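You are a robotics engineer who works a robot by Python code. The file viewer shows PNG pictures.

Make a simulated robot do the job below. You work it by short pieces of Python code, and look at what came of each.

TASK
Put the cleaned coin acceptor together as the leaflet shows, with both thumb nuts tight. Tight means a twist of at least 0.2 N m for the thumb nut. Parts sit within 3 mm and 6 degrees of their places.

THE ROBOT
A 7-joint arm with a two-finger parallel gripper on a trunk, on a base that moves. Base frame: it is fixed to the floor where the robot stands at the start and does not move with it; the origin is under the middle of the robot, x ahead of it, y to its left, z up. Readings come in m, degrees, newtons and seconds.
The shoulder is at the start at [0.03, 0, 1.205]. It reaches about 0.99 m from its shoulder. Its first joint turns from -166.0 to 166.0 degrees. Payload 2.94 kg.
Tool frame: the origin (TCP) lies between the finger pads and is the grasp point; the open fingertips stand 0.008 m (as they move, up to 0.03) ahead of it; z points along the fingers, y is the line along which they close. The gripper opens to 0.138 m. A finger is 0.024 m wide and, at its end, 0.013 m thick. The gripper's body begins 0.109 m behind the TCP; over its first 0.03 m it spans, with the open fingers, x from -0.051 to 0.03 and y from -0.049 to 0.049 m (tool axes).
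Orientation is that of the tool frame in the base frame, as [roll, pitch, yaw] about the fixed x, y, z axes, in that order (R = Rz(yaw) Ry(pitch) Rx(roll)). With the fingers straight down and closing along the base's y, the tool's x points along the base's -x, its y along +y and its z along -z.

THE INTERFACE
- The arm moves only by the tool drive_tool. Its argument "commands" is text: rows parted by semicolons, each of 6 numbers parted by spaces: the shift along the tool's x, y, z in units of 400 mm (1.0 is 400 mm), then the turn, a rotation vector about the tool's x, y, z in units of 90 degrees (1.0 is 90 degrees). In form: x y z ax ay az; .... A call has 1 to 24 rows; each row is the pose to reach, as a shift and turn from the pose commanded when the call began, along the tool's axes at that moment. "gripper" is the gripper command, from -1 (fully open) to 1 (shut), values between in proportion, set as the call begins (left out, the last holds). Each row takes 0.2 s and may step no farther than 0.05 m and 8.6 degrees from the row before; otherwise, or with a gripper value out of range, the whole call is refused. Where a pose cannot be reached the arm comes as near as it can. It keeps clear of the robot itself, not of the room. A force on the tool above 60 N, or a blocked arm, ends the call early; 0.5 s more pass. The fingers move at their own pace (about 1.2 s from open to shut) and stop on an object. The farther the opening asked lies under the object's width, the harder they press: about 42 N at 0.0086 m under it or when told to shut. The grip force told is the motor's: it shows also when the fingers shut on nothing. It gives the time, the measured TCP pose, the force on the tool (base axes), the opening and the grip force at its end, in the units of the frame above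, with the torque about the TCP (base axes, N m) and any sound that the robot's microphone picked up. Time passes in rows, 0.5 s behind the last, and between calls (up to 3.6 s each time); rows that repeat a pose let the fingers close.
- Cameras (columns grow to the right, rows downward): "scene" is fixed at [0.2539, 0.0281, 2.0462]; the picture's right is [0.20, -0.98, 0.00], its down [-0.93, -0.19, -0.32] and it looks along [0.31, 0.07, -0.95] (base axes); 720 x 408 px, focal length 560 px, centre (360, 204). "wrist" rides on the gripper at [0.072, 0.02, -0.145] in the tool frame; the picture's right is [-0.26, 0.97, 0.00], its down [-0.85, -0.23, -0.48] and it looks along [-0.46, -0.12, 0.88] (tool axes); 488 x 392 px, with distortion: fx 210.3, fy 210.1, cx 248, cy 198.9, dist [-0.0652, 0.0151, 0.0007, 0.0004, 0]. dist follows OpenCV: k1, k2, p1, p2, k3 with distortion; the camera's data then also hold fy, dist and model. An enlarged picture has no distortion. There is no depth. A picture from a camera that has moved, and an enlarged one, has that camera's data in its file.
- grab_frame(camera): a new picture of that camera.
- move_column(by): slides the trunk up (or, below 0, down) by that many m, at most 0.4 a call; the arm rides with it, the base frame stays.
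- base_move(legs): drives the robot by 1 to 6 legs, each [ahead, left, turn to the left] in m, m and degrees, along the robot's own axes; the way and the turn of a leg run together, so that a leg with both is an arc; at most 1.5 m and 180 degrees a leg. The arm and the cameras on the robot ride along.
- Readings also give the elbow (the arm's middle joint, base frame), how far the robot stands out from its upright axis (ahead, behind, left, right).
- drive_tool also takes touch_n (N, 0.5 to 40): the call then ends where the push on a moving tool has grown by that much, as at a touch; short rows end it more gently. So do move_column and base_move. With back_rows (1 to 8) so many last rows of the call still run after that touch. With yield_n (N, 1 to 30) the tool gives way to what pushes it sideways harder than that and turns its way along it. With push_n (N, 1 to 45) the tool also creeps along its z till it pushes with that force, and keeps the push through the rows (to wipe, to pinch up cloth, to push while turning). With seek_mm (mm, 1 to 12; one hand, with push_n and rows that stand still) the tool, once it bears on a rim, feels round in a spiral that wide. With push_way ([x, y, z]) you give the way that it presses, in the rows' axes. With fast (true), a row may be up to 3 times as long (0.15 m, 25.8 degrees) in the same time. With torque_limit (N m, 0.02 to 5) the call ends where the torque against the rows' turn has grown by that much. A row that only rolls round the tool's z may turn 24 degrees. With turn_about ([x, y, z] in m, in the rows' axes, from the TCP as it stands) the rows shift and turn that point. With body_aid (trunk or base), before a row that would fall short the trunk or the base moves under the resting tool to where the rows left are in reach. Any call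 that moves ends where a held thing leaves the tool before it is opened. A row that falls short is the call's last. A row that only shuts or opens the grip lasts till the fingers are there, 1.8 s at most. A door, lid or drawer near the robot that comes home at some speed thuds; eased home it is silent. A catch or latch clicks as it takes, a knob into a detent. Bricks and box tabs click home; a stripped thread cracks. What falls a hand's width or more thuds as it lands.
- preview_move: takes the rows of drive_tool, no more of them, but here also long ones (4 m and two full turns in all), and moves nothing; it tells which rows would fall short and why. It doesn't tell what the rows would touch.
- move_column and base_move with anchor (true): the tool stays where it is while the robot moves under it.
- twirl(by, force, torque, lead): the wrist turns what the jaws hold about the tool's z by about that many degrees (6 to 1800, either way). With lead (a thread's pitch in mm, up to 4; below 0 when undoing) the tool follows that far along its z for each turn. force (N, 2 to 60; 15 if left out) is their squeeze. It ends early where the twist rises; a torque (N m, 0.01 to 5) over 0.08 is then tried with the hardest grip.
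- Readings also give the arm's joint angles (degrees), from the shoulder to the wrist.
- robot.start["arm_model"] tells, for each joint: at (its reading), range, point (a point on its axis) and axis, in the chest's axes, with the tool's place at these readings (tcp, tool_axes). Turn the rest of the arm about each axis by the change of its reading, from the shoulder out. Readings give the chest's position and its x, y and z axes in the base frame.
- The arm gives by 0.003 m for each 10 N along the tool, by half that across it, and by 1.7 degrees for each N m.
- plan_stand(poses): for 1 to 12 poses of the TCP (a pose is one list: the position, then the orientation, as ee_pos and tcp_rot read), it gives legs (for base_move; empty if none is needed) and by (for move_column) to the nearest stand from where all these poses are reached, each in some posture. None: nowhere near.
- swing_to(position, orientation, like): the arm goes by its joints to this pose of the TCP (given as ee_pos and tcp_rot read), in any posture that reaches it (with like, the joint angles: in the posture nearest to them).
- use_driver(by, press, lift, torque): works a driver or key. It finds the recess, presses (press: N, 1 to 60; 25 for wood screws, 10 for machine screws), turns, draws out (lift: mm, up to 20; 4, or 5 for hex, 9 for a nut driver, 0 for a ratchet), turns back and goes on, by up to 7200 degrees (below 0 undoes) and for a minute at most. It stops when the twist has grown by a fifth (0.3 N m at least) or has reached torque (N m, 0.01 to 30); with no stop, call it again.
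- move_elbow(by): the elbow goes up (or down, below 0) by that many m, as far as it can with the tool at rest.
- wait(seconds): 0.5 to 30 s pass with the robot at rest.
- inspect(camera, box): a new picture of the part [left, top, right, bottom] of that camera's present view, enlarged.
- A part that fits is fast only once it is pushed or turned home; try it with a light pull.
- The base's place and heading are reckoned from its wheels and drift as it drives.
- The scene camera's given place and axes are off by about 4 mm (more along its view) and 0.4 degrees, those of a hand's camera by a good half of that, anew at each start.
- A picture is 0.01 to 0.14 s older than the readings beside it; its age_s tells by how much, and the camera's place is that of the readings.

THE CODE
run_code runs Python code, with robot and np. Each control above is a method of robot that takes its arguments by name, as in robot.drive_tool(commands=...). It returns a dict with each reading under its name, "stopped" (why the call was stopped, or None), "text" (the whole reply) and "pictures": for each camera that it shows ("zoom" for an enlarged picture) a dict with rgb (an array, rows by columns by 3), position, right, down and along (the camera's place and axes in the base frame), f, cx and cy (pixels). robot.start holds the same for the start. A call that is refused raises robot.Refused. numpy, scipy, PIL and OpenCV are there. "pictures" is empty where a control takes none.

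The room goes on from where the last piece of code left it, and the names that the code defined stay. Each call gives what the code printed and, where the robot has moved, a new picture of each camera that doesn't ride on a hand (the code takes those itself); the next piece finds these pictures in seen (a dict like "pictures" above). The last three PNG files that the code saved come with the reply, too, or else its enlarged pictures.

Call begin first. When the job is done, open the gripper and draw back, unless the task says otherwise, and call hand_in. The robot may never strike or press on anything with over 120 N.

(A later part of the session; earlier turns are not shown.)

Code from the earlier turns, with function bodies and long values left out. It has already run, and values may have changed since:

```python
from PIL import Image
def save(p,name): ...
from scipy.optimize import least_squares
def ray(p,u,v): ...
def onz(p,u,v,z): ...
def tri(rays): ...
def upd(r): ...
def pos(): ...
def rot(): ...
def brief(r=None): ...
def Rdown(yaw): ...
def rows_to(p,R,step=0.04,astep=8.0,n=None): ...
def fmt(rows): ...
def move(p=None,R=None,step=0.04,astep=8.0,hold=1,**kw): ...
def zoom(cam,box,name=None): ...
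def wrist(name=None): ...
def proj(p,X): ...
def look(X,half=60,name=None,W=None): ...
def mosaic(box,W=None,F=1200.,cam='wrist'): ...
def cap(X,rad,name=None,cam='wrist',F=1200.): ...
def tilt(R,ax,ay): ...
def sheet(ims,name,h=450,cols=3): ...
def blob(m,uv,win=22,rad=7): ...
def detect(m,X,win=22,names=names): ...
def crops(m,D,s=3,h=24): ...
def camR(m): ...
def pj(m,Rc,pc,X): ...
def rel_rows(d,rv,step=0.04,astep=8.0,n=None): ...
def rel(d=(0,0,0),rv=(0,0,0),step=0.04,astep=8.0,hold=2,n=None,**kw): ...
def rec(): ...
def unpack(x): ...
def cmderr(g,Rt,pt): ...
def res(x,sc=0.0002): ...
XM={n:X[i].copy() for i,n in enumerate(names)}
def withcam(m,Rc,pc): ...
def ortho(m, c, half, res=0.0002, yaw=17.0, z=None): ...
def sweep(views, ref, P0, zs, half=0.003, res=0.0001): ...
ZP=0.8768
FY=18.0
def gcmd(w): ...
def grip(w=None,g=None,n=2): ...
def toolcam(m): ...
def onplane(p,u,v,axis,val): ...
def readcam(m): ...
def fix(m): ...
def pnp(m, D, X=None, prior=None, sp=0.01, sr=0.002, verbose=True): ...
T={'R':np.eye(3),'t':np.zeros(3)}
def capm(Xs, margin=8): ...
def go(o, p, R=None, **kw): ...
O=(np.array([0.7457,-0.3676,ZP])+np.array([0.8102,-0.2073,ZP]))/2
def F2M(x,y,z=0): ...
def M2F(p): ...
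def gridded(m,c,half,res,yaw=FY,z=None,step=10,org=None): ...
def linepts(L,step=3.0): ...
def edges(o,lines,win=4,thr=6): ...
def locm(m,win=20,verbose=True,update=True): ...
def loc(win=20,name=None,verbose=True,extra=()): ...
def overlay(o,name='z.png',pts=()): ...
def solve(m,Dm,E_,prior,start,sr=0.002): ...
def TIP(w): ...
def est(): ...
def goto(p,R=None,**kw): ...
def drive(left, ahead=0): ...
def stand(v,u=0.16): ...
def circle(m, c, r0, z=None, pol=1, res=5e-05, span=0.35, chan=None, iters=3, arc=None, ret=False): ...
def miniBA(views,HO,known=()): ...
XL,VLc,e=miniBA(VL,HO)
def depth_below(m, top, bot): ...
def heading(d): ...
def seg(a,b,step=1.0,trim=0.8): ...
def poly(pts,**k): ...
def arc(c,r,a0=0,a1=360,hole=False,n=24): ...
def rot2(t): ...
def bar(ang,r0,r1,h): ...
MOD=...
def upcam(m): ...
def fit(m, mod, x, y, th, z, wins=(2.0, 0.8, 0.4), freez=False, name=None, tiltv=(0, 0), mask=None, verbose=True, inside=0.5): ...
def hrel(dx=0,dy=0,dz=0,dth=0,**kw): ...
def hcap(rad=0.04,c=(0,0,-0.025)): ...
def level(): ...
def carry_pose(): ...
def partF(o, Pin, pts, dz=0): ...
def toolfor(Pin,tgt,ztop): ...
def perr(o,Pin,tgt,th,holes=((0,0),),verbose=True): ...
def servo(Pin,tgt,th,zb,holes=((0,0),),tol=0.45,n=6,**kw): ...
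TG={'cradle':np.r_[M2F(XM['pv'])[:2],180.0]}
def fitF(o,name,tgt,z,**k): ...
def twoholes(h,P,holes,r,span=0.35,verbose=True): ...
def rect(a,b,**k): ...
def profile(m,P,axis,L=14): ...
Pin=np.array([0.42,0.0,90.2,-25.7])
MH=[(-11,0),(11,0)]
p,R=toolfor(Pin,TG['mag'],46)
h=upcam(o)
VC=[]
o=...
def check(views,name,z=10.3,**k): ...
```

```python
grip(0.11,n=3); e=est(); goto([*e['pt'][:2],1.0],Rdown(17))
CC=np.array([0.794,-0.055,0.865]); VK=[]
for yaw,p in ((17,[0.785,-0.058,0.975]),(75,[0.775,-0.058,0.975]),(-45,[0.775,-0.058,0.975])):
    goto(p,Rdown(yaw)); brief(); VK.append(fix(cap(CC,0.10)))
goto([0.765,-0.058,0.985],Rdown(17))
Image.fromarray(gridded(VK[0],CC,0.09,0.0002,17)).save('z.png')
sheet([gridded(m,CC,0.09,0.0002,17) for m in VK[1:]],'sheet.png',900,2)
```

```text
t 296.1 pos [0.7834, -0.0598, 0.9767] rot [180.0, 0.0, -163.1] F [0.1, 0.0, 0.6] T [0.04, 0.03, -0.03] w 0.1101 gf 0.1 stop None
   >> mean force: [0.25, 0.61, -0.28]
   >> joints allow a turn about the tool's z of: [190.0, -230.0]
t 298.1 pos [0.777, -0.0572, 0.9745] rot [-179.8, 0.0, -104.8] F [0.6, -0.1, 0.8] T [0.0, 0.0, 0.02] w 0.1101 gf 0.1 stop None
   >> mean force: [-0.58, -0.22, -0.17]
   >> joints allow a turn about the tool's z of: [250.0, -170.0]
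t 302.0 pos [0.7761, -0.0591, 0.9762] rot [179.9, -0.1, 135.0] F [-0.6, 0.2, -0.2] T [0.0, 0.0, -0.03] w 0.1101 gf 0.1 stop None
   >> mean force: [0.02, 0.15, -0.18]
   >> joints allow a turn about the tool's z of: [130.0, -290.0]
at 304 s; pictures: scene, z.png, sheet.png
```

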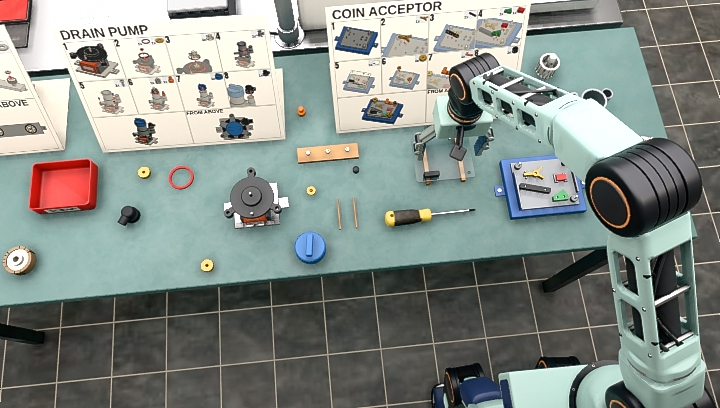

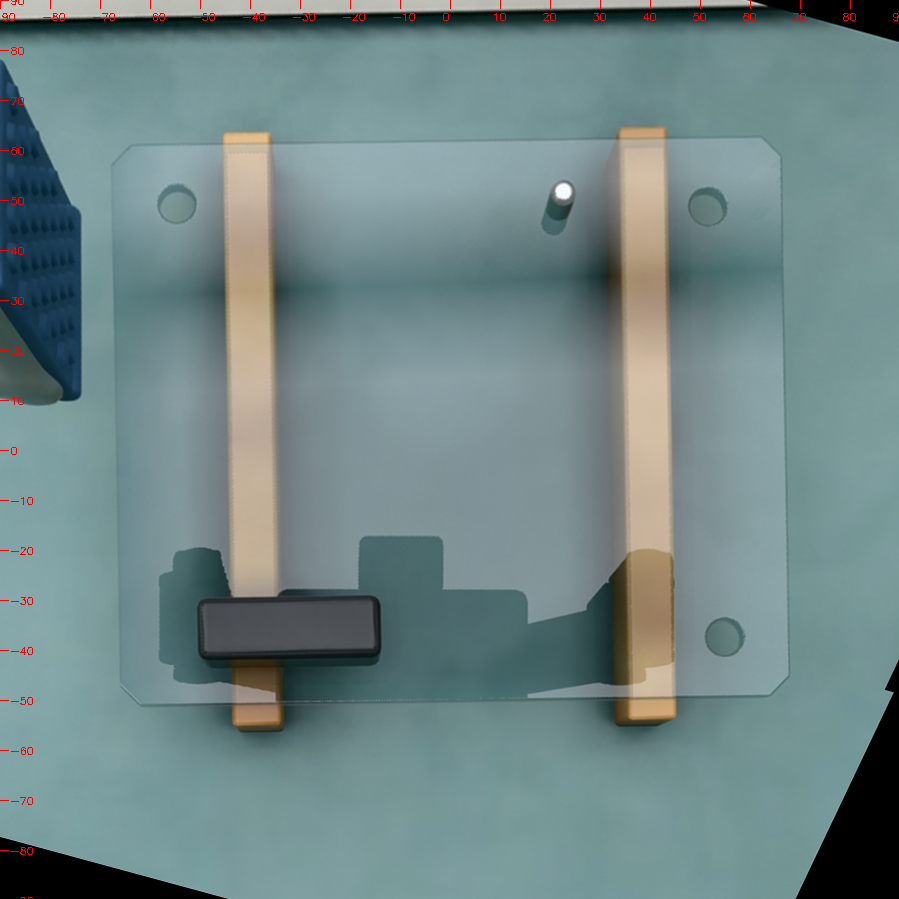

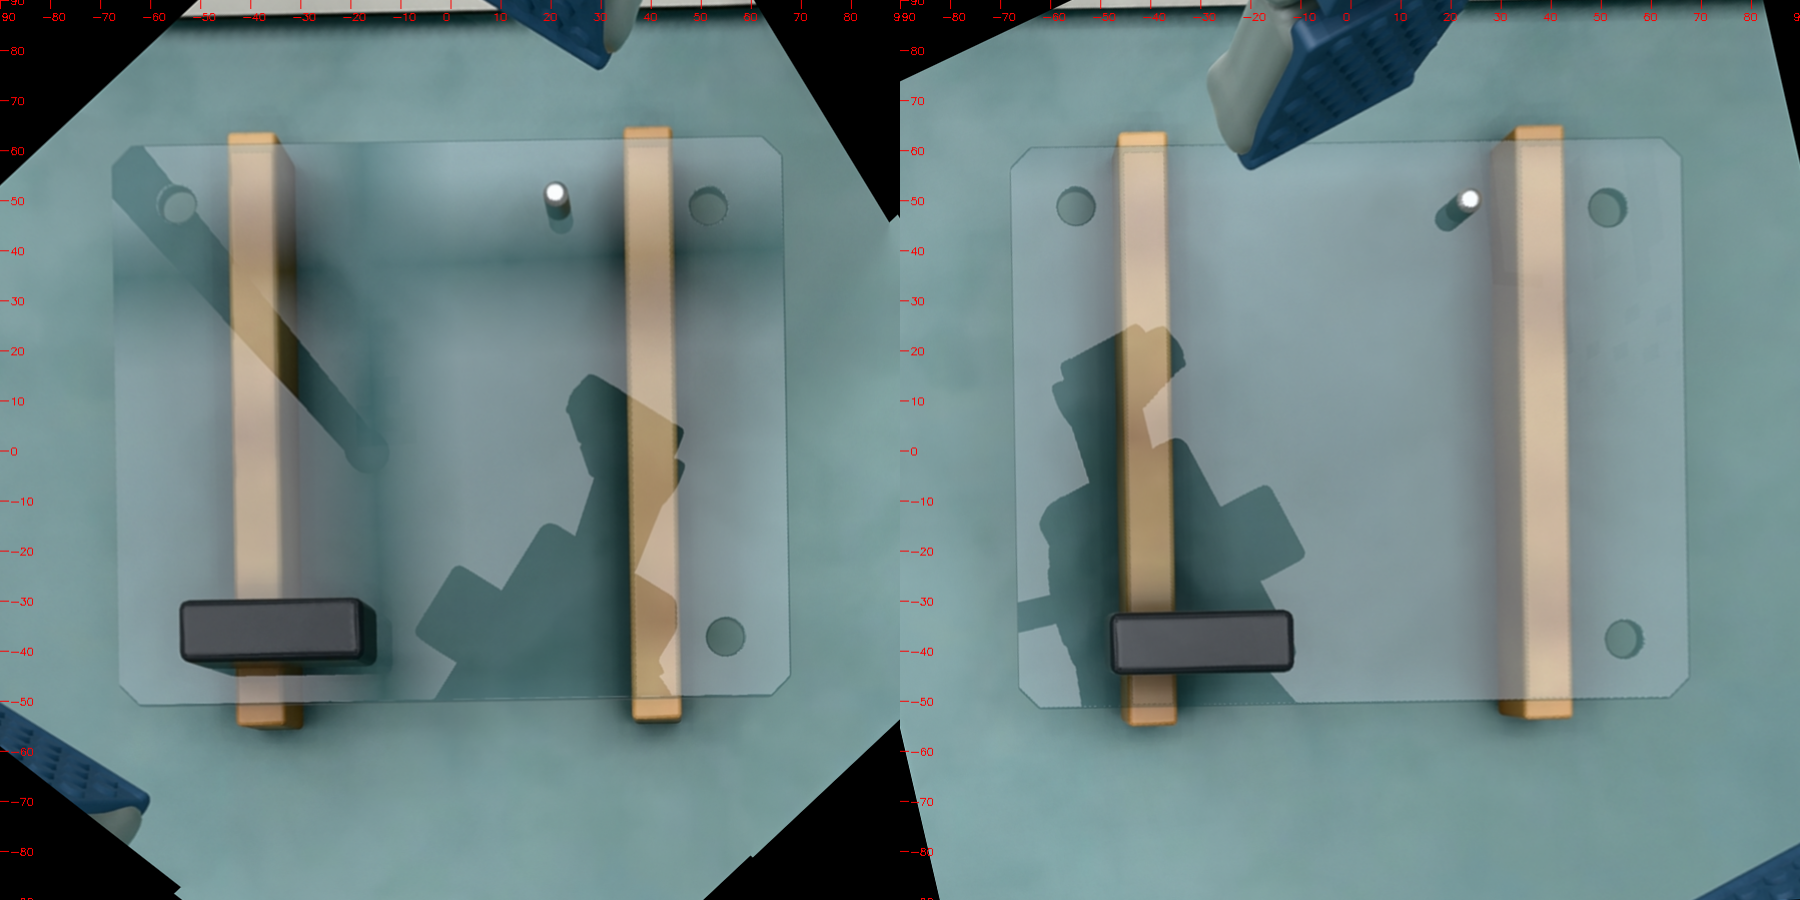

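```python
fk=ortho(VK[0],CC,0.09,0.0002,17)[1]
HK={}
for n,q in dict(B=(177,205),L=(708,206),A=(724,637)).items():
    HK[n]=[]
    for i,m in enumerate(VK):
        if n=='B' and i==1: continue
        c,r,e=circle(m,fk(*q),0.0039,span=0.25); HK[n].append((i,proj(m,c),r,e))
    print(n,[(round(h[2]*1000,2),round(h[3],2)) for h in HK[n]])
HK['pin']=[(i,blob(VK[i],proj(VK[i],fk(*q)),8,8)[0]) for i,q in enumerate([(563,191),(555,191),(569,199)])]
MOD['handle']=rect(16.5,5,trim=1.5)
HK['han']=[(i,proj(VK[i],fk(*q))) for i,q in enumerate([(289,627),(271,630),(302,642)])]
XK,VKc,e=miniBA(VK,HK); print(XK,e)
def cover_fit(pts):
    a=np.array([M2F(XM[n])[:2] for n in pts]); b=np.array([pts[n][:2]*1000 for n in pts])
    s=least_squares(lambda x:(a@rot2(x[2]).T+x[:2]-b).ravel(),[*b.mean(0),heading(np.r_[b[1]-b[0]])-heading(np.r_[a[1]-a[0]])]); return s.x,s.fun.round(2)
PK,r_=cover_fit({n:XK[n] for n in 'BLA'}); print(PK,r_)
for n in XK: print(n,(XK[n][:2]*1000-PK[:2])@rot2(PK[2]),XK[n][2])
sheet([gridded(m,XK['han'],0.03,0.0001,PK[2]+90,step=5) for m in VKc],'sheet.png',600,3)
```

```text
B [(np.float64(3.96), 0.03), (np.float64(3.95), 0.03)]
L [(np.float64(3.95), 0.05), (np.float64(3.92), 0.04), (np.float64(3.97), 0.03)]
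A [(np.float64(3.96), 0.03), (np.float64(3.98), 0.03), (np.float64(3.95), 0.03)]
{'B': array([0.8246, 0.0116, 0.8656]), 'L': array([ 0.8558, -0.09  ,  0.8647]), 'A': array([ 0.7743, -0.1185,  0.8645]), 'pin': array([ 0.8466, -0.0614,  0.8714]), 'han': array([ 0.7484, -0.0359,  0.8782])} 0.3238545533563082
[799.4677 -53.6574 -71.9193] [ 0.03 -0.47 -0.19  0.27  0.16  0.2 ]
B [-54.2355  44.1772] 0.8655702881305529
L [52.0268 42.2208] 0.8646769613624025
A [ 53.8312 -44.0026] 0.8645325953457212
pin [22.0103 42.3472] 0.8713821976386928
han [-32.7477 -43.0051] 0.8781572709927261
at 304 s; pictures: sheet.png
```

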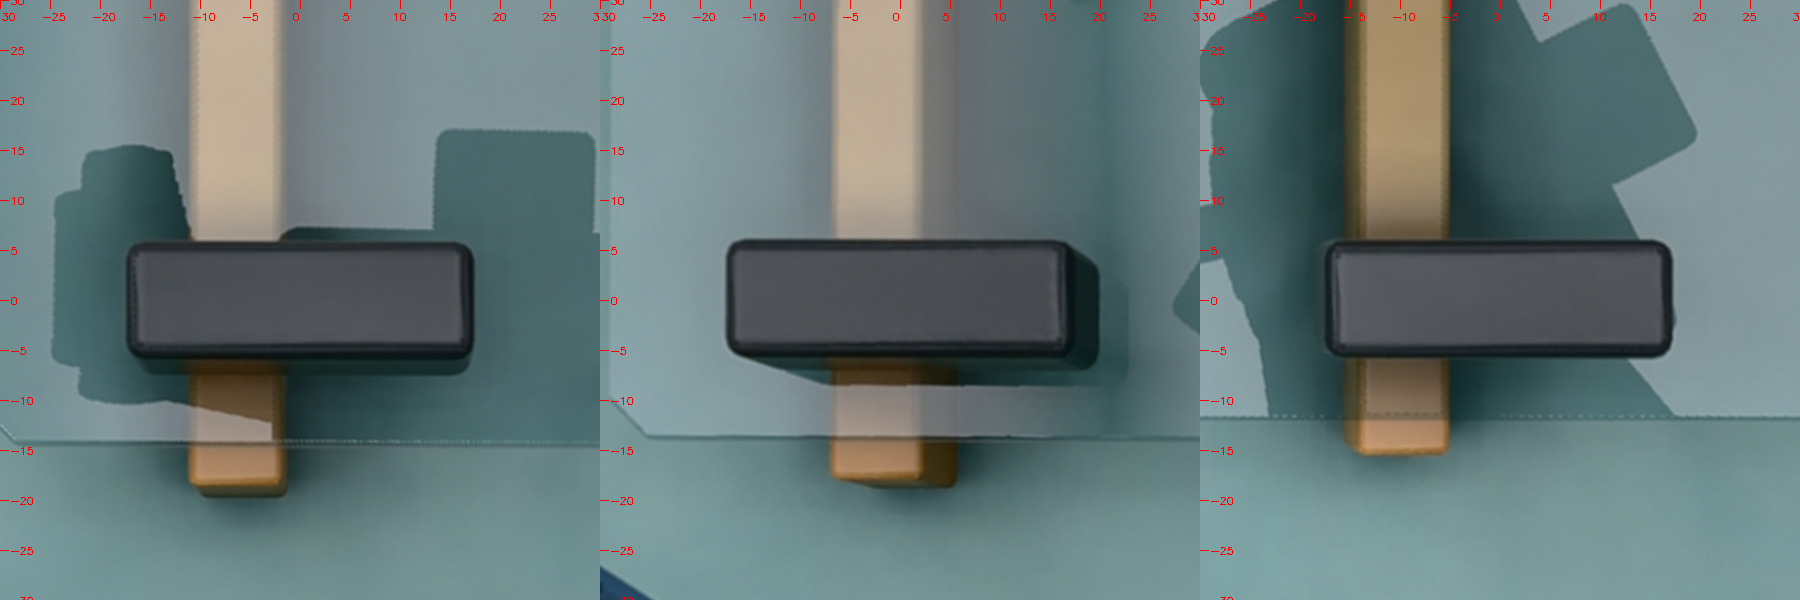

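```python
KH={n:M2F(XM[n])[:2] for n in 'ALB'}
GK=np.array([-29.0,-43.0]); gk=(PK[:2]+rot2(PK[2])@GK)/1000
grip(0.036,n=3); goto([gk[0],gk[1],0.975],Rdown(PK[2]+180)); goto([gk[0],gk[1],0.918],Rdown(PK[2]+180),step=0.015); brief()
def coverpose(P,m=None,use='ALB',span=0.3,freez=True,tl=(0,0)):
    if m is None:
        W=wrist(); pts=np.array([np.r_[P[:2]+rot2(P[2])@KH[n],P[3]]/1000 for n in KH]+[[0.02,0.02,-0.03]]); uv=proj(upcam(W),pts); m=mosaic([*(uv.min(0)-14),*(uv.max(0)+14)],W)
    h=upcam(m); R_={}
    for n in use:
        q=rot2(P[2])@KH[n]
        c,r,e=circle(h,np.r_[P[:2]+q,P[3]+q@np.array(tl)]/1000,0.0039,span=span); R_[n]=(ray(h,*proj(h,c)),r*1000,e)
    def f(x):
        out=[]
        for n in use:
            o_,d=R_[n][0]; q=rot2(x[2])@KH[n]; zz=(x[3] if freez else P[3])+q@np.array(tl); X=o_*1000+d*(zz-o_[2]*1000)/d[2]; out+=list(X[:2]-(x[:2]+q))
        return np.array(out+[(x[3]-P[3])*0.01])
    s=least_squares(f,P); print('cover',s.x.round(2),'res',s.fun[:-1].round(2),{n:(round(v[1],2),round(v[2],2)) for n,v in R_.items()})
    h['rays']={n:v[0] for n,v in R_.items()}
    return s.x,h
P0=np.array([GK[0],GK[1],180,865-est()['pt'][2]*1000])
P_,h=coverpose(P0,span=0.5); P_,h=coverpose(P_,h); save(h,'z.png'); print(P0)
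```

```text
t 310.0 pos [0.7498, -0.0397, 0.9182] rot [-179.9, 0.2, -72.0] F [-0.2, -0.5, -0.1] T [0.02, 0.01, 0.0] w 0.0362 gf 0.0 stop None
   >> mean force: [-0.11, -0.3, -0.57]
   >> joints allow a turn about the tool's z of: [280.0, -140.0]
cover [-29.36 -43.25 180.04 -52.57] res [ 0.03 -0.06 -0.08  0.04  0.05  0.02] {'A': (np.float64(3.97), 0.04), 'L': (np.float64(3.94), 0.03), 'B': (np.float64(3.95), 0.08)}
cover [-29.36 -43.25 180.05 -52.6 ] res [ 0.03 -0.06 -0.08  0.03  0.05  0.03] {'A': (np.float64(3.96), 0.04), 'L': (np.float64(3.93), 0.03), 'B': (np.float64(3.96), 0.08)}
[-29.     -43.     180.     -52.9304]
at 310 s; pictures: scene, z.png
```

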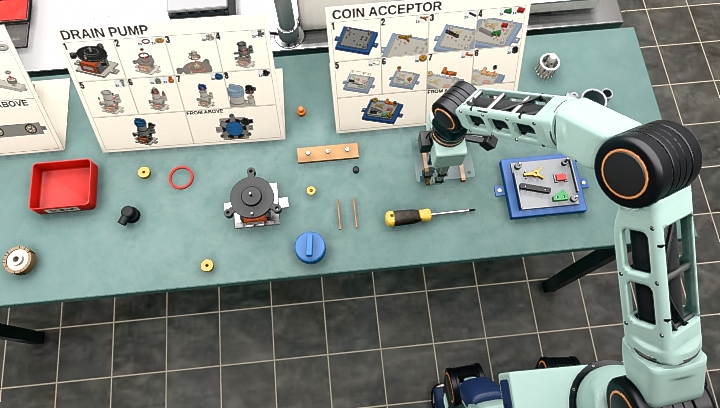

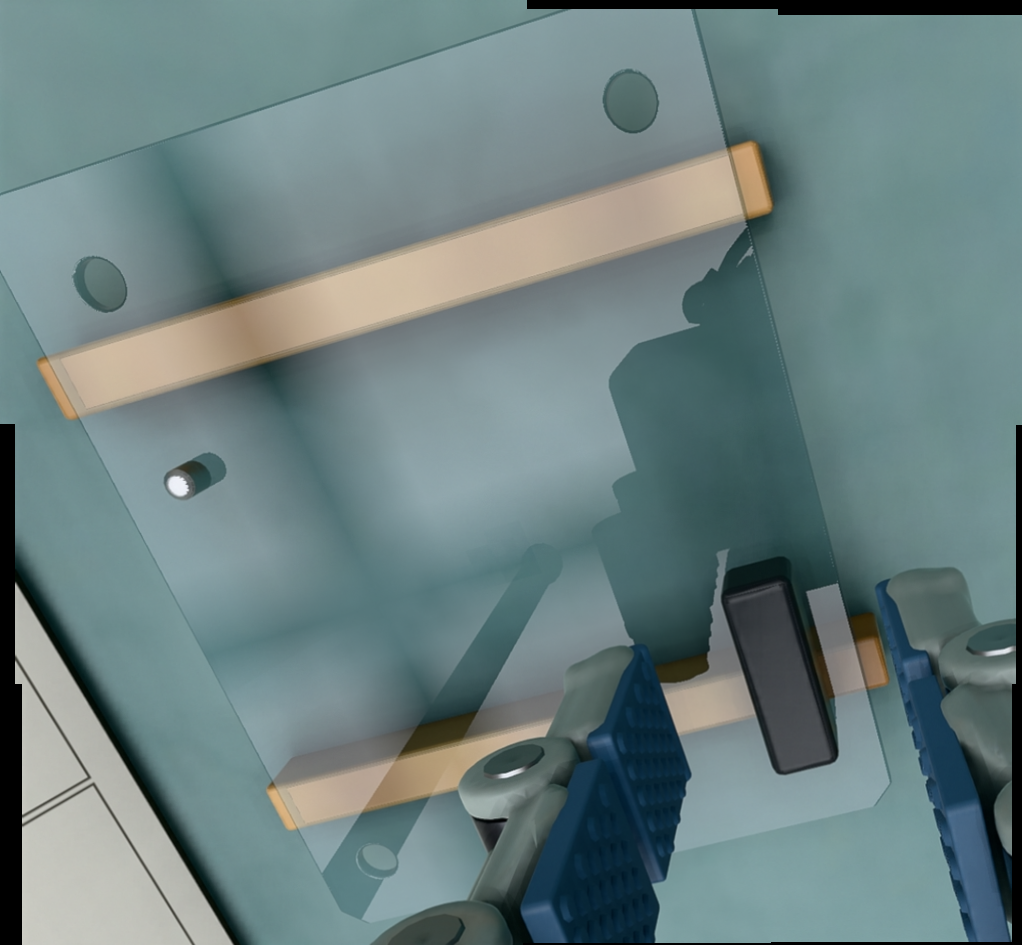

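```python
hrel(-0.3,-0.2,-20.3,0,step=0.004,touch_n=5); brief()
P_,h=coverpose(np.array([GK[0],GK[1],180,-32.4]),span=0.5); P_,h=coverpose(P_,h)
grip(0.018,n=3); grip(0.002,n=4); brief()
Pg,h=coverpose(np.array([GK[0],GK[1],180,P_[3]]),span=0.5); Pg,h=coverpose(Pg,h)
hrel(0,0,25,step=0.005); brief()
Pl,h=coverpose(Pg,span=0.5); Pl,h=coverpose(Pl,h); save(h,'z.png')
```

```text
t 311.8 pos [0.7504, -0.0403, 0.8988] rot [-179.9, 0.2, -72.0] F [-0.5, 0.3, -0.2] T [0.01, -0.01, -0.02] w 0.0362 gf 0.7 stop None
   >> mean force: [0.05, -0.02, 0.17]
   >> joints allow a turn about the tool's z of: [280.0, -140.0]
cover [-29.5  -42.11 180.05 -33.18] res [ 0.02 -0.07 -0.08  0.06  0.06  0.02] {'A': (np.float64(3.95), 0.03), 'L': (np.float64(3.91), 0.03), 'B': (np.float64(3.88), 0.07)}
cover [-29.51 -42.13 180.07 -33.29] res [ 0.04 -0.06 -0.09  0.03  0.05  0.03] {'A': (np.float64(3.96), 0.03), 'L': (np.float64(3.93), 0.04), 'B': (np.float64(3.94), 0.08)}
t 314.2 pos [0.7505, -0.0403, 0.8987] rot [-179.9, 0.2, -72.0] F [-0.3, -0.1, 0.7] T [-0.04, 0.02, -0.01] w 0.0121 gf 41.5 stop None
   >> mean force: [-0.36, -0.05, -0.16]
   >> joints allow a turn about the tool's z of: [280.0, -140.0]
cover [-29.4  -42.63 180.06 -33.16] res [ 0.04 -0.06 -0.09  0.03  0.05  0.03] {'A': (np.float64(3.97), 0.03), 'L': (np.float64(3.93), 0.02), 'B': (np.float64(3.98), 0.09)}
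cover [-29.4  -42.63 180.06 -33.18] res [ 0.04 -0.05 -0.09  0.02  0.04  0.03] {'A': (np.float64(3.96), 0.02), 'L': (np.float64(3.93), 0.01), 'B': (np.float64(3.98), 0.08)}
t 315.7 pos [0.7505, -0.0401, 0.9222] rot [-179.9, 0.3, -72.0] F [-0.2, 1.2, 0.0] T [0.02, 0.02, -0.01] w 0.0121 gf 41.6 stop None
   >> mean force: [-0.22, -0.29, -0.53]
   >> joints allow a turn about the tool's z of: [280.0, -140.0]
cover [-29.37 -42.67 180.1  -33.14] res [ 0.03 -0.06 -0.08  0.03  0.05  0.02] {'A': (np.float64(3.96), 0.03), 'L': (np.float64(3.93), 0.03), 'B': (np.float64(3.94), 0.07)}
cover [-29.38 -42.68 180.1  -33.16] res [ 0.03 -0.05 -0.08  0.02  0.04  0.03] {'A': (np.float64(3.96), 0.03), 'L': (np.float64(3.92), 0.04), 'B': (np.float64(3.96), 0.09)}
at 316 s; pictures: scene, z.png
```

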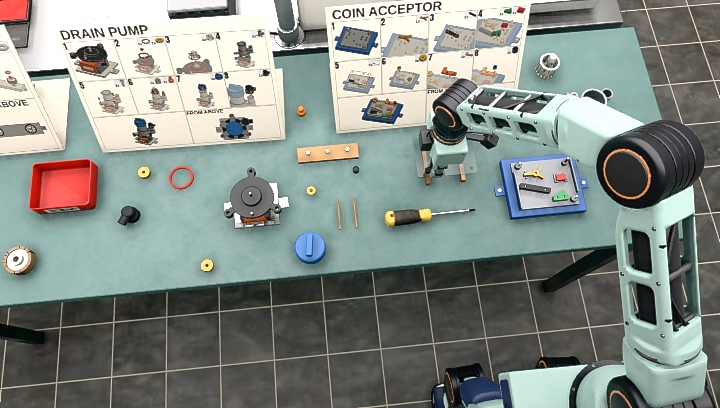

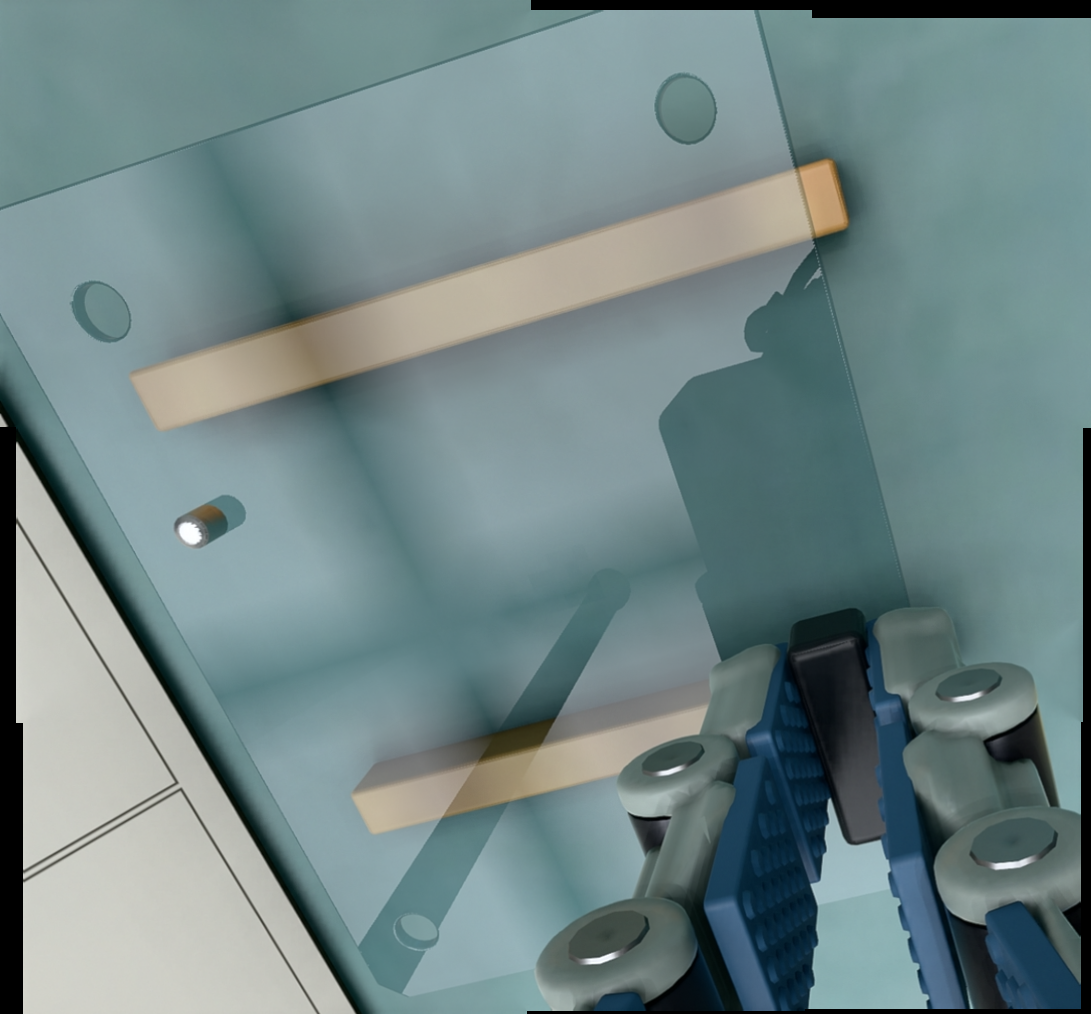

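```python
Pin=Pl.copy(); TG['cover']=np.array([0,0,0.]); CH=[KH[n] for n in 'ALB']
hrel(0,8,62,step=0.02)
p,R=toolfor(Pin,TG['cover'],75); goto(T['R'].T@(p-T['t']),T['R'].T@R,step=0.025); o=loc(30)
o=servo(Pin,TG['cover'],3,48,CH,tol=1.5,n=3)
P_,h=coverpose(Pin,o)
o=servo(Pin,TG['cover'],3,34,CH,tol=0.7,n=5); brief(); overlay(o)
```

```text
loc pins ['w1', 'w2', 'r1', 's1', 's2', 'pv', 'A', 'B', 'L'] edges (184, 186) tcp(F) [-30.37 -42.79 110.74] lean/yaw [ -0.07   0.38 -89.48]
loc pins ['w1', 'w2', 'r1', 's1', 's2', 'pv', 'A', 'B', 'L'] edges (186, 187) tcp(F) [-29.68 -42.05  83.99] lean/yaw [  0.16  -0.16 -90.02]
   hole err [[-0.34, 0.85], [-0.51, 0.85], [-0.52, 0.63]] ang 0.12 bottom z [47.59 47.84 48.15]
cover [-29.27 -42.72 180.15 -32.98] res [-0.02 -0.07 -0.04  0.09  0.06 -0.01] {'A': (np.float64(3.97), 0.03), 'L': (np.float64(3.89), 0.03), 'B': (np.float64(3.91), 0.04)}
loc pins ['w1', 'w2', 'r1', 's1', 's2', 'pv', 'A', 'B', 'L'] edges (164, 170) tcp(F) [-29.61 -43.69  70.24] lean/yaw [  0.21  -0.19 -90.09]
   hole err [[-0.28, -0.66], [-0.55, -0.67], [-0.55, -1.0]] ang 0.18 bottom z [33.8  34.12 34.47]
loc pins ['w1', 'w2', 'r1', 's1', 's2', 'pv', 'A', 'B', 'L'] edges (189, 191) tcp(F) [-29.51 -42.67  70.2 ] lean/yaw [  0.21  -0.18 -90.07]
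   hole err [[-0.17, 0.32], [-0.41, 0.32], [-0.42, 0.02]] ang 0.16 bottom z [33.78 34.09 34.42]
t 322.1 pos [0.7288, -0.2723, 0.9479] rot [-179.8, 0.2, -71.9] F [-0.9, 0.3, -0.7] T [0.01, 0.07, 0.02] w 0.0121 gf 41.8 stop None
   >> mean force: [-0.25, 0.53, -0.38]
   >> joints allow a turn about the tool's z of: [320.0, -130.0]
at 322 s; pictures: scene, z.png
```

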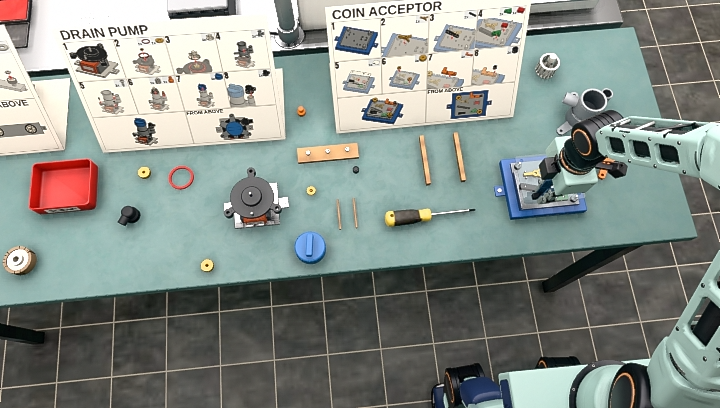

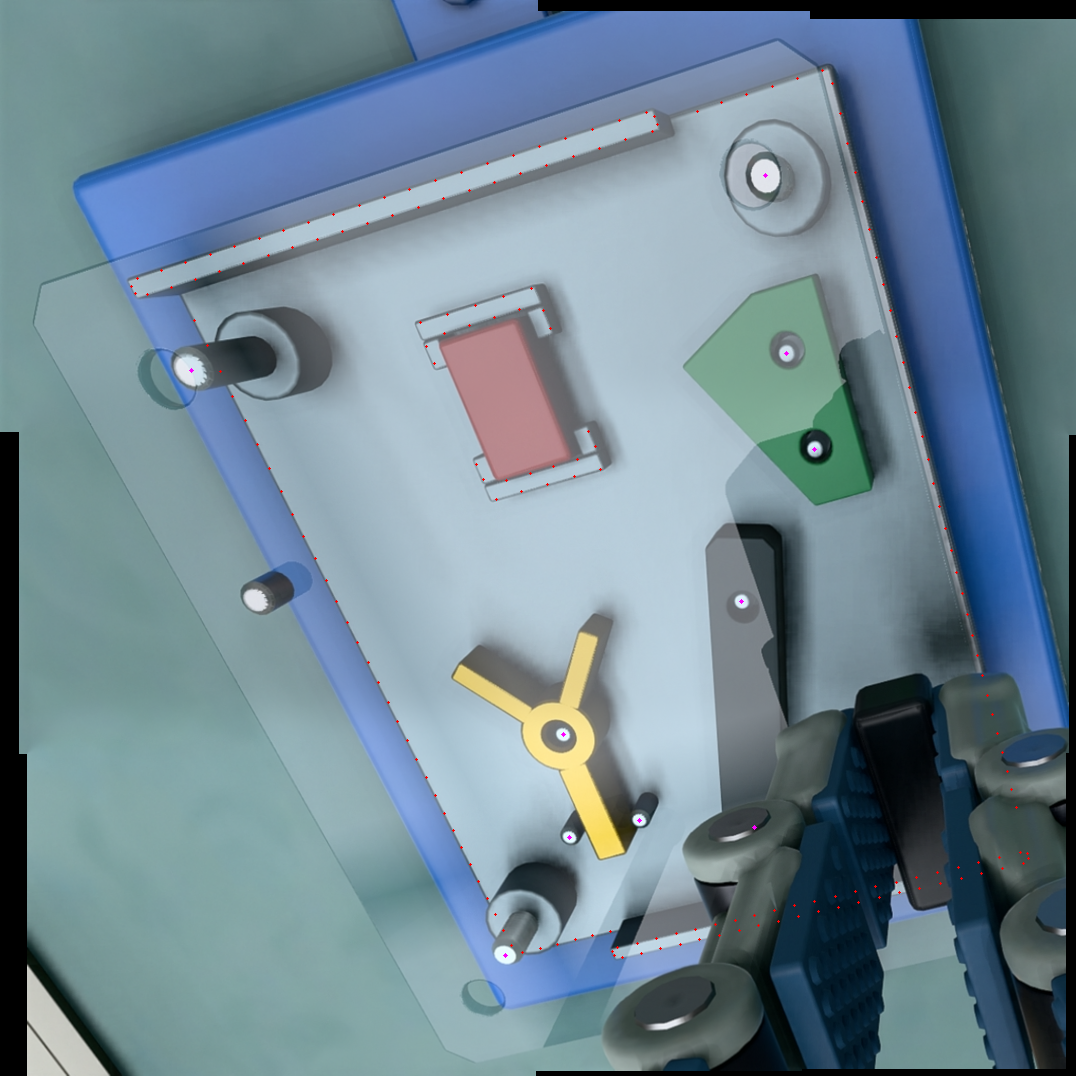

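```python
r=hrel(0,0,-8,step=0.001,hold=2,touch_n=4); brief(); o=loc(); e,ang,zb=perr(o,Pin,TG['cover'],3,CH)
if not r['stopped'] and np.abs(e).max()<1.0:
    r=hrel(0,0,-(zb-12)-2.5,step=0.001,hold=0,touch_n=5); upd(robot.wait(seconds=0.5)); brief(); o=loc(); perr(o,Pin,TG['cover'],3,CH)
save(o,'z.png')
```

```text
t 324.3 pos [0.7309, -0.2727, 0.9392] rot [179.7, 0.2, -72.1] F [-0.1, 0.6, -0.7] T [0.03, 0.02, 0.01] w 0.0121 gf 41.9 stop None
   >> mean force: [-0.15, 0.02, -0.54]
   >> joints allow a turn about the tool's z of: [320.0, -130.0]
loc pins ['w1', 'w2', 'r1', 's1', 's2', 'pv', 'A', 'B', 'L'] edges (181, 185) tcp(F) [-28.54 -41.94  62.22] lean/yaw [ -0.34  -0.12 -89.92]
   hole err [[0.83, 0.5], [0.8, 0.5], [0.8, 0.47]] ang 0.01 bottom z [25.88 25.37 25.59]
t 328.4 pos [0.7304, -0.2715, 0.9237] rot [-180.0, 0.1, -72.2] F [-2.4, 0.3, 2.4] T [-0.16, -0.24, -0.12] w 0.0121 gf 42.1 stop None
   >> mean force: [-2.34, -0.54, 2.84]
loc pins ['w1', 'w2', 'r1', 's1', 's2', 'pv', 'A', 'B', 'L'] edges (162, 170) tcp(F) [-28.92 -41.97  47.3 ] lean/yaw [  0.2   -0.14 -89.74]
   hole err [[0.44, 0.55], [0.68, 0.56], [0.69, 0.86]] ang -0.16 bottom z [10.92 11.22 11.49]
at 328 s; pictures: scene, z.png
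```

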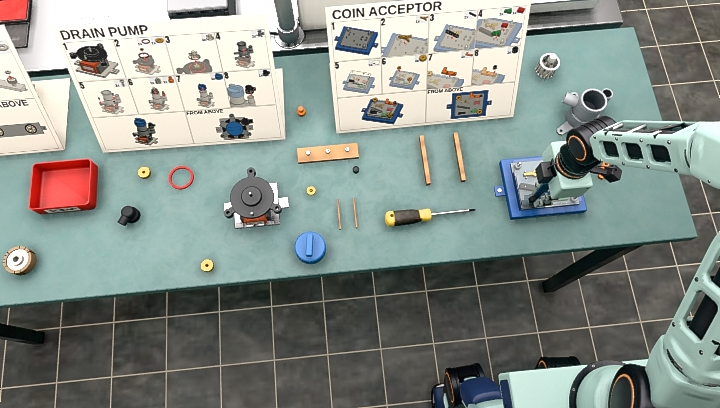

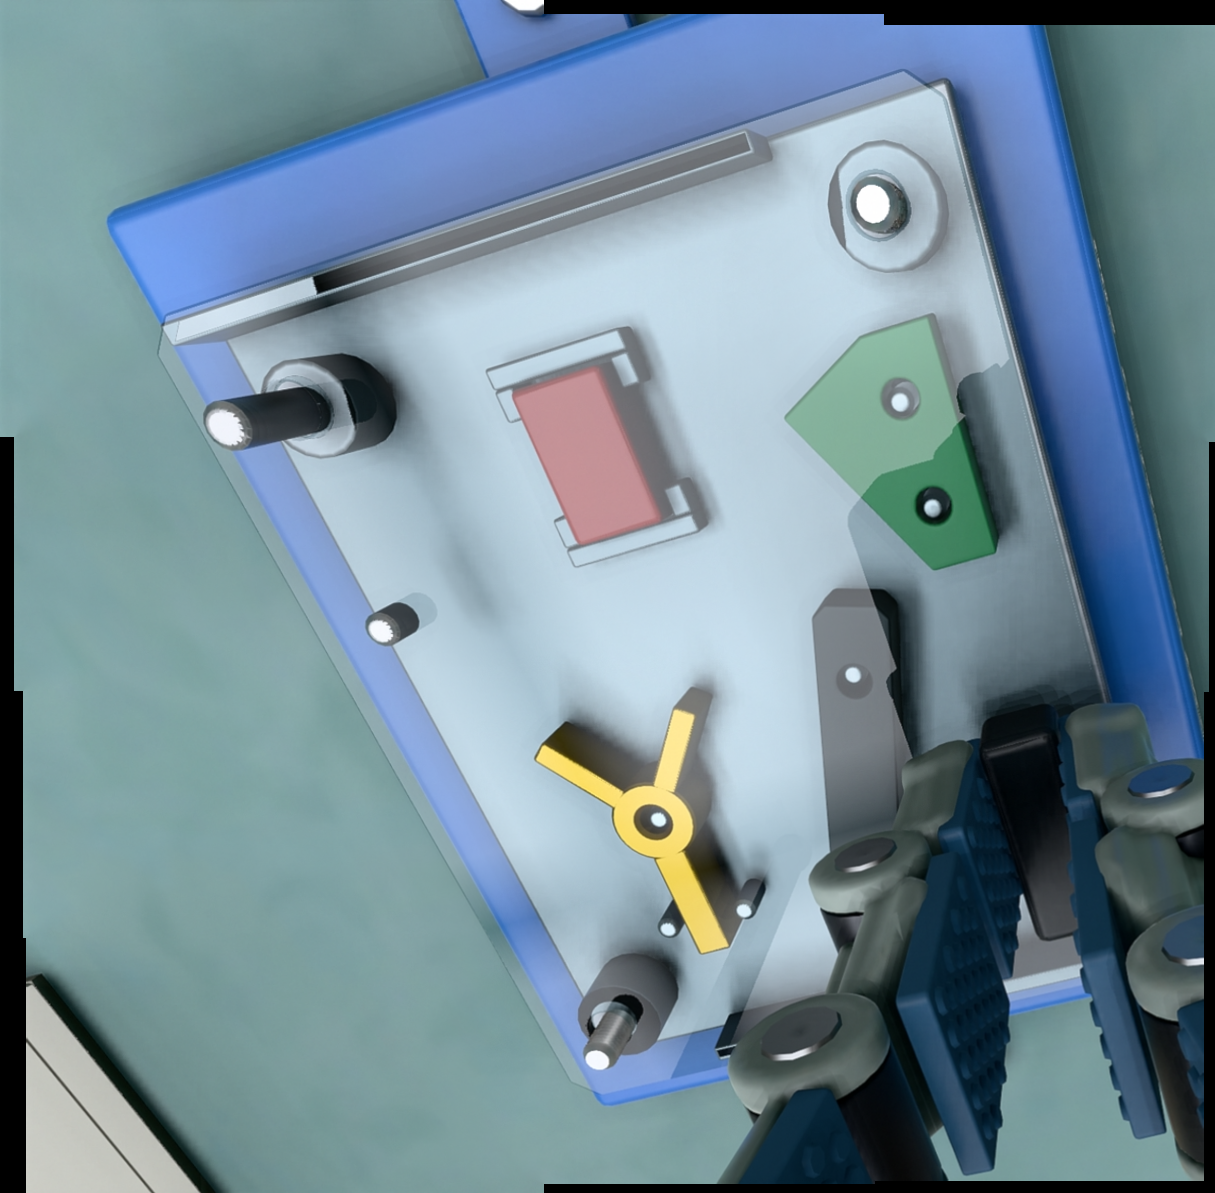

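```python
grip(0.020,n=4); brief()
hrel(0,0,18,step=0.004); hrel(0,0,40,step=0.02); grip(0.11,n=3)
o=loc(); go(o,F2M(0,0,95),Rdown(FY)); o=loc(name='z.png')
def covercheck(o):
    out={}
    for n,q in (('pin',(22.0,42.3,22.0)),):
        b=blob(o,proj(o,F2M(*q)),14,9); X=onz(o,*b[0],F2M(*q)[2]); print(n,M2F(X).round(2),np.round(b[1:],2))
covercheck(o)
carry_pose(); stand(0.28,0.14); grip(0.07,n=3)
goto([XL['nut'][0],XL['nut'][1],0.95],Rdown(17)); brief()
m1=fix(cap(XL['nut'],0.035,'z2.png'))
```

```text
t 329.6 pos [0.7307, -0.2717, 0.9228] rot [179.6, 0.2, -72.1] F [0.6, 0.6, 0.2] T [0.01, -0.01, -0.01] w 0.02 gf 0.4 stop None
   >> mean force: [-0.33, 0.0, 0.64]
   >> joints allow a turn about the tool's z of: [320.0, -130.0]
loc pins ['w1', 'w2', 'r1', 'r2', 's1', 's2', 'pv', 'A', 'L'] edges (238, 240) tcp(F) [-29.42 -41.84 103.58] lean/yaw [ -0.11  -0.05 -89.78]
loc pins ['w1', 'w2', 'r1', 'r2', 's1', 's2', 'pv', 'A', 'B', 'L'] edges (233, 242) tcp(F) [ 0.47 -0.35 94.67] lean/yaw [0.04 0.   0.03]
pin [22.06 42.12 22.  ] [101.95   7.     0.23]
base [0.0584, 0.3095, 17.8] None
t 347.8 pos [0.4413, 0.4099, 0.9496] rot [179.9, 0.1, -163.1] F [0.2, -0.3, -0.8] T [0.0, -0.02, -0.01] w 0.0701 gf 0.0 stop None
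   >> mean force: [-0.15, -0.38, -0.98]
   >> joints allow a turn about the tool's z of: [230.0, -230.0]
at 348 s; pictures: scene, z.png, z2.png
```

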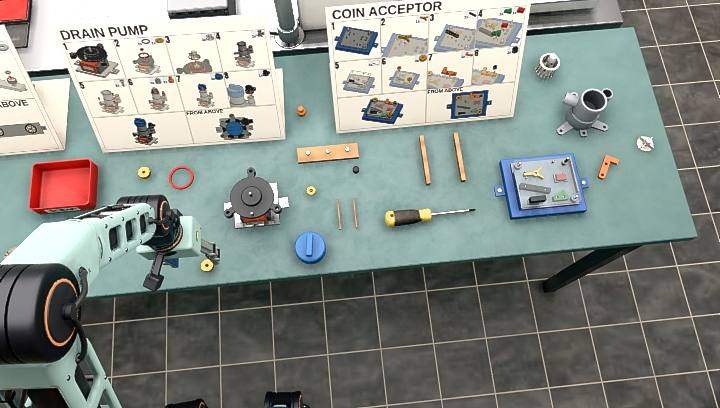

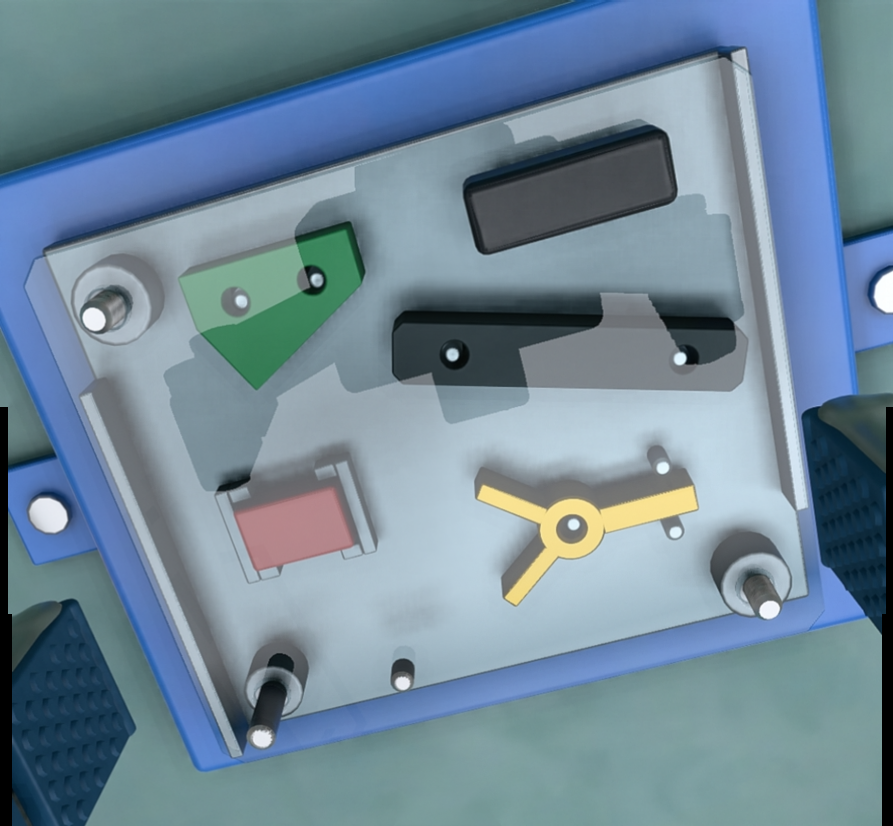

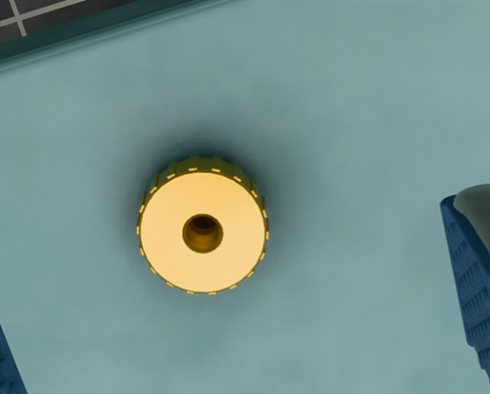

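```python
for m in VLc[:2]:
    print(circle(m,XL['nut'],0.013,pol=-1,span=0.1,chan=[1,0,0]),circle(m,XL['nut'],0.0042,chan=[1,0,0]))
c=onz(m1,202,233,0.864); c,r,e=circle(m1,c,0.0042,chan=[1,0,0]); print(c,r,e)
def nutpose(h,z,c=(0,0),span=0.4,verbose=True,rim=True):
    c1,r1,e1=circle(h,np.r_[c,z]/1000,0.00425,chan=[1,0,0],span=span); c1,r1,e1=circle(h,c1,0.00425,chan=[1,0,0],span=0.2)
    c2,r2,e2=circle(h,c1,0.013,pol=-1,chan=[1,0,0],span=0.08)
    if verbose: print('nut hole',(c1*1000).round(2),'r %.2f e %.2f'%(r1*1000,e1),' rim',(c2*1000).round(2),'r %.2f e %.2f'%(r2*1000,e2))
    return c1*1000
grip(0.042,n=3); goto([c[0],c[1],0.90],Rdown(17),step=0.02)
h=hcap(0.03,(0,0,-0.036)); zt=864-est()['pt'][2]*1000; q=nutpose(h,zt,span=0.6)
hrel(q[0],q[1],zt+22,step=0.004,touch_n=5)
r=hrel(0,0,-10,step=0.0007,hold=0,touch_n=2.5); upd(robot.wait(seconds=0.5)); brief(); print(est()['pt'])
h=hcap(0.03); q=nutpose(h,-16.5); save(h,'z.png')
Image.fromarray(gridded(h,np.r_[q[:2],-30.5]/1000,0.025,0.00007,0,step=5)).save('z2.png')
```

```text
(array([0.4392, 0.4103, 0.864 ]), np.float64(0.012400761668937173), 0.021613445164605886) (array([0.4393, 0.4103, 0.864 ]), np.float64(0.004102005013984493), 0.018041437434897223)
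(array([0.4392, 0.4103, 0.864 ]), np.float64(0.012419080918604048), 0.020318551929472684) (array([0.4392, 0.4103, 0.864 ]), np.float64(0.00412288617266337), 0.009297613934210885)
[0.4457 0.4043 0.864 ] 0.0040938558580531515 0.016453351143540067
nut hole [  0.09  -0.89 -34.67] r 4.08 e 0.02  rim [  0.08  -0.88 -34.67] r 12.33 e 0.02
STOPPED: stopped in row 14: the force on the tool changed by as much as was asked; the commanded pose now lies on the row's line, as far along as the tool got
t 355.2 pos [0.4439, 0.4042, 0.8796] rot [-180.0, 0.0, -163.1] F [-0.3, 0.2, 0.9] T [-0.03, -0.02, -0.02] w 0.0421 gf 0.0 stop None
   >> mean force: [-0.04, 0.01, 0.89]
[0.4452 0.4039 0.8799]
nut hole [  1.26  -0.76 -16.5 ] r 4.12 e 0.01  rim [  1.25  -0.76 -16.5 ] r 12.43 e 0.02
at 355 s; pictures: scene, z.png, z2.png
```

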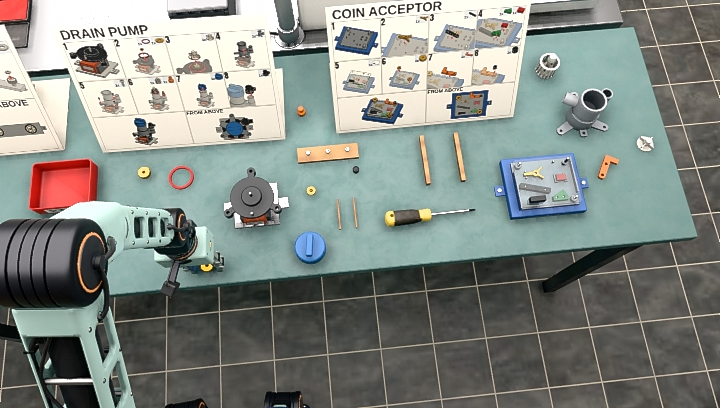

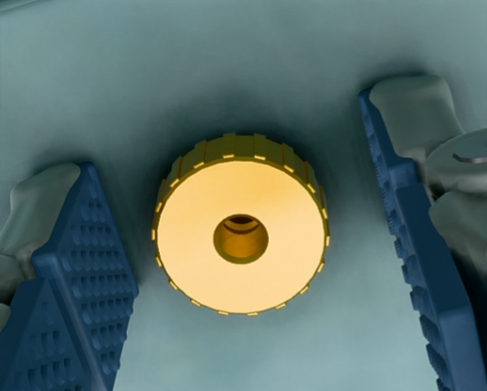

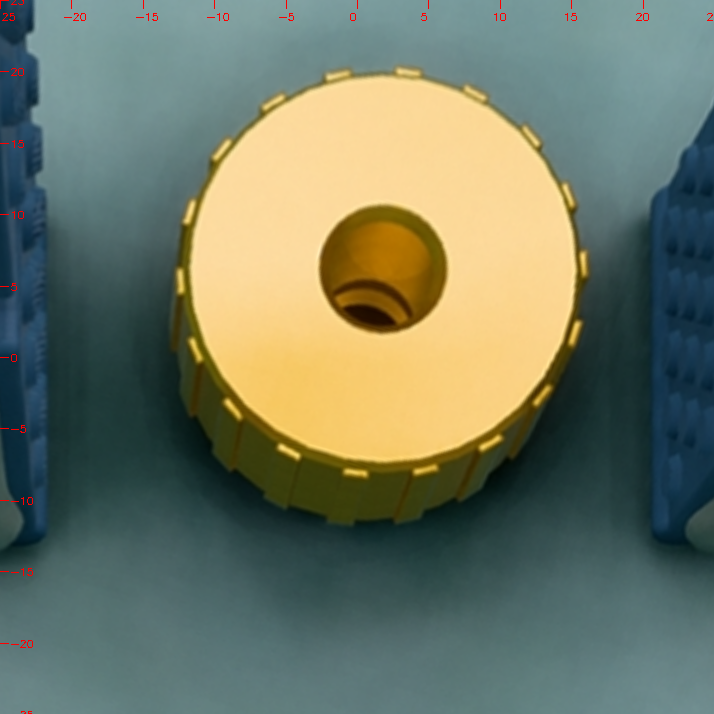

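```python
def nutz(h,z,c):
    # height from the rim's size (12.42 mm)
    c1=nutpose(h,z,c,verbose=False); c2,r2,e2=circle(h,c1/1000,0.0124,pol=-1,chan=[1,0,0],span=0.06)
    o_=h['position']; q=(o_+(c2-o_)*0.01242/r2)*1000; print('   fixed z',c1.round(2),'by size',q.round(2),'e %.2f'%e2); return c1,q
hrel(q[0],q[1],3.2)
for k in range(5):
    h=hcap(0.03); q,q2=nutz(h,-19.7,(0,0)); qq=0.5*(q+q2)
    if abs(qq[0])<0.4 and abs(qq[1])<0.8: break
    hrel(0.7*qq[0],0.7*qq[1],0)
grip(0.031,n=3); grip(0.019,n=4); brief()
hrel(0,0,30,step=0.01); brief()
h=hcap(0.03); q,q2=nutz(h,qq[2],(0,0)); save(h,'z.png')
```

```text
fixed z [  0.17   0.15 -19.7 ] by size [  0.17   0.15 -19.74] e 0.03
t 358.3 pos [0.4455, 0.4031, 0.8827] rot [180.0, 0.1, -162.6] F [0.2, -0.4, -0.4] T [0.0, 0.0, -0.02] w 0.0243 gf 19.4 stop None
   >> mean force: [-0.34, -0.06, 0.14]
   >> joints allow a turn about the tool's z of: [240.0, -230.0]
t 359.4 pos [0.4463, 0.403, 0.9127] rot [180.0, 0.1, -162.6] F [0.3, 0.8, -0.6] T [0.03, 0.0, 0.0] w 0.0243 gf 19.4 stop None
   >> mean force: [0.13, -0.21, -0.12]
   >> joints allow a turn about the tool's z of: [240.0, -230.0]
   fixed z [  0.01  -0.01 -19.72] by size [  0.08  -0.03 -19.88] e 0.03
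at 359 s; pictures: scene, z.png
```

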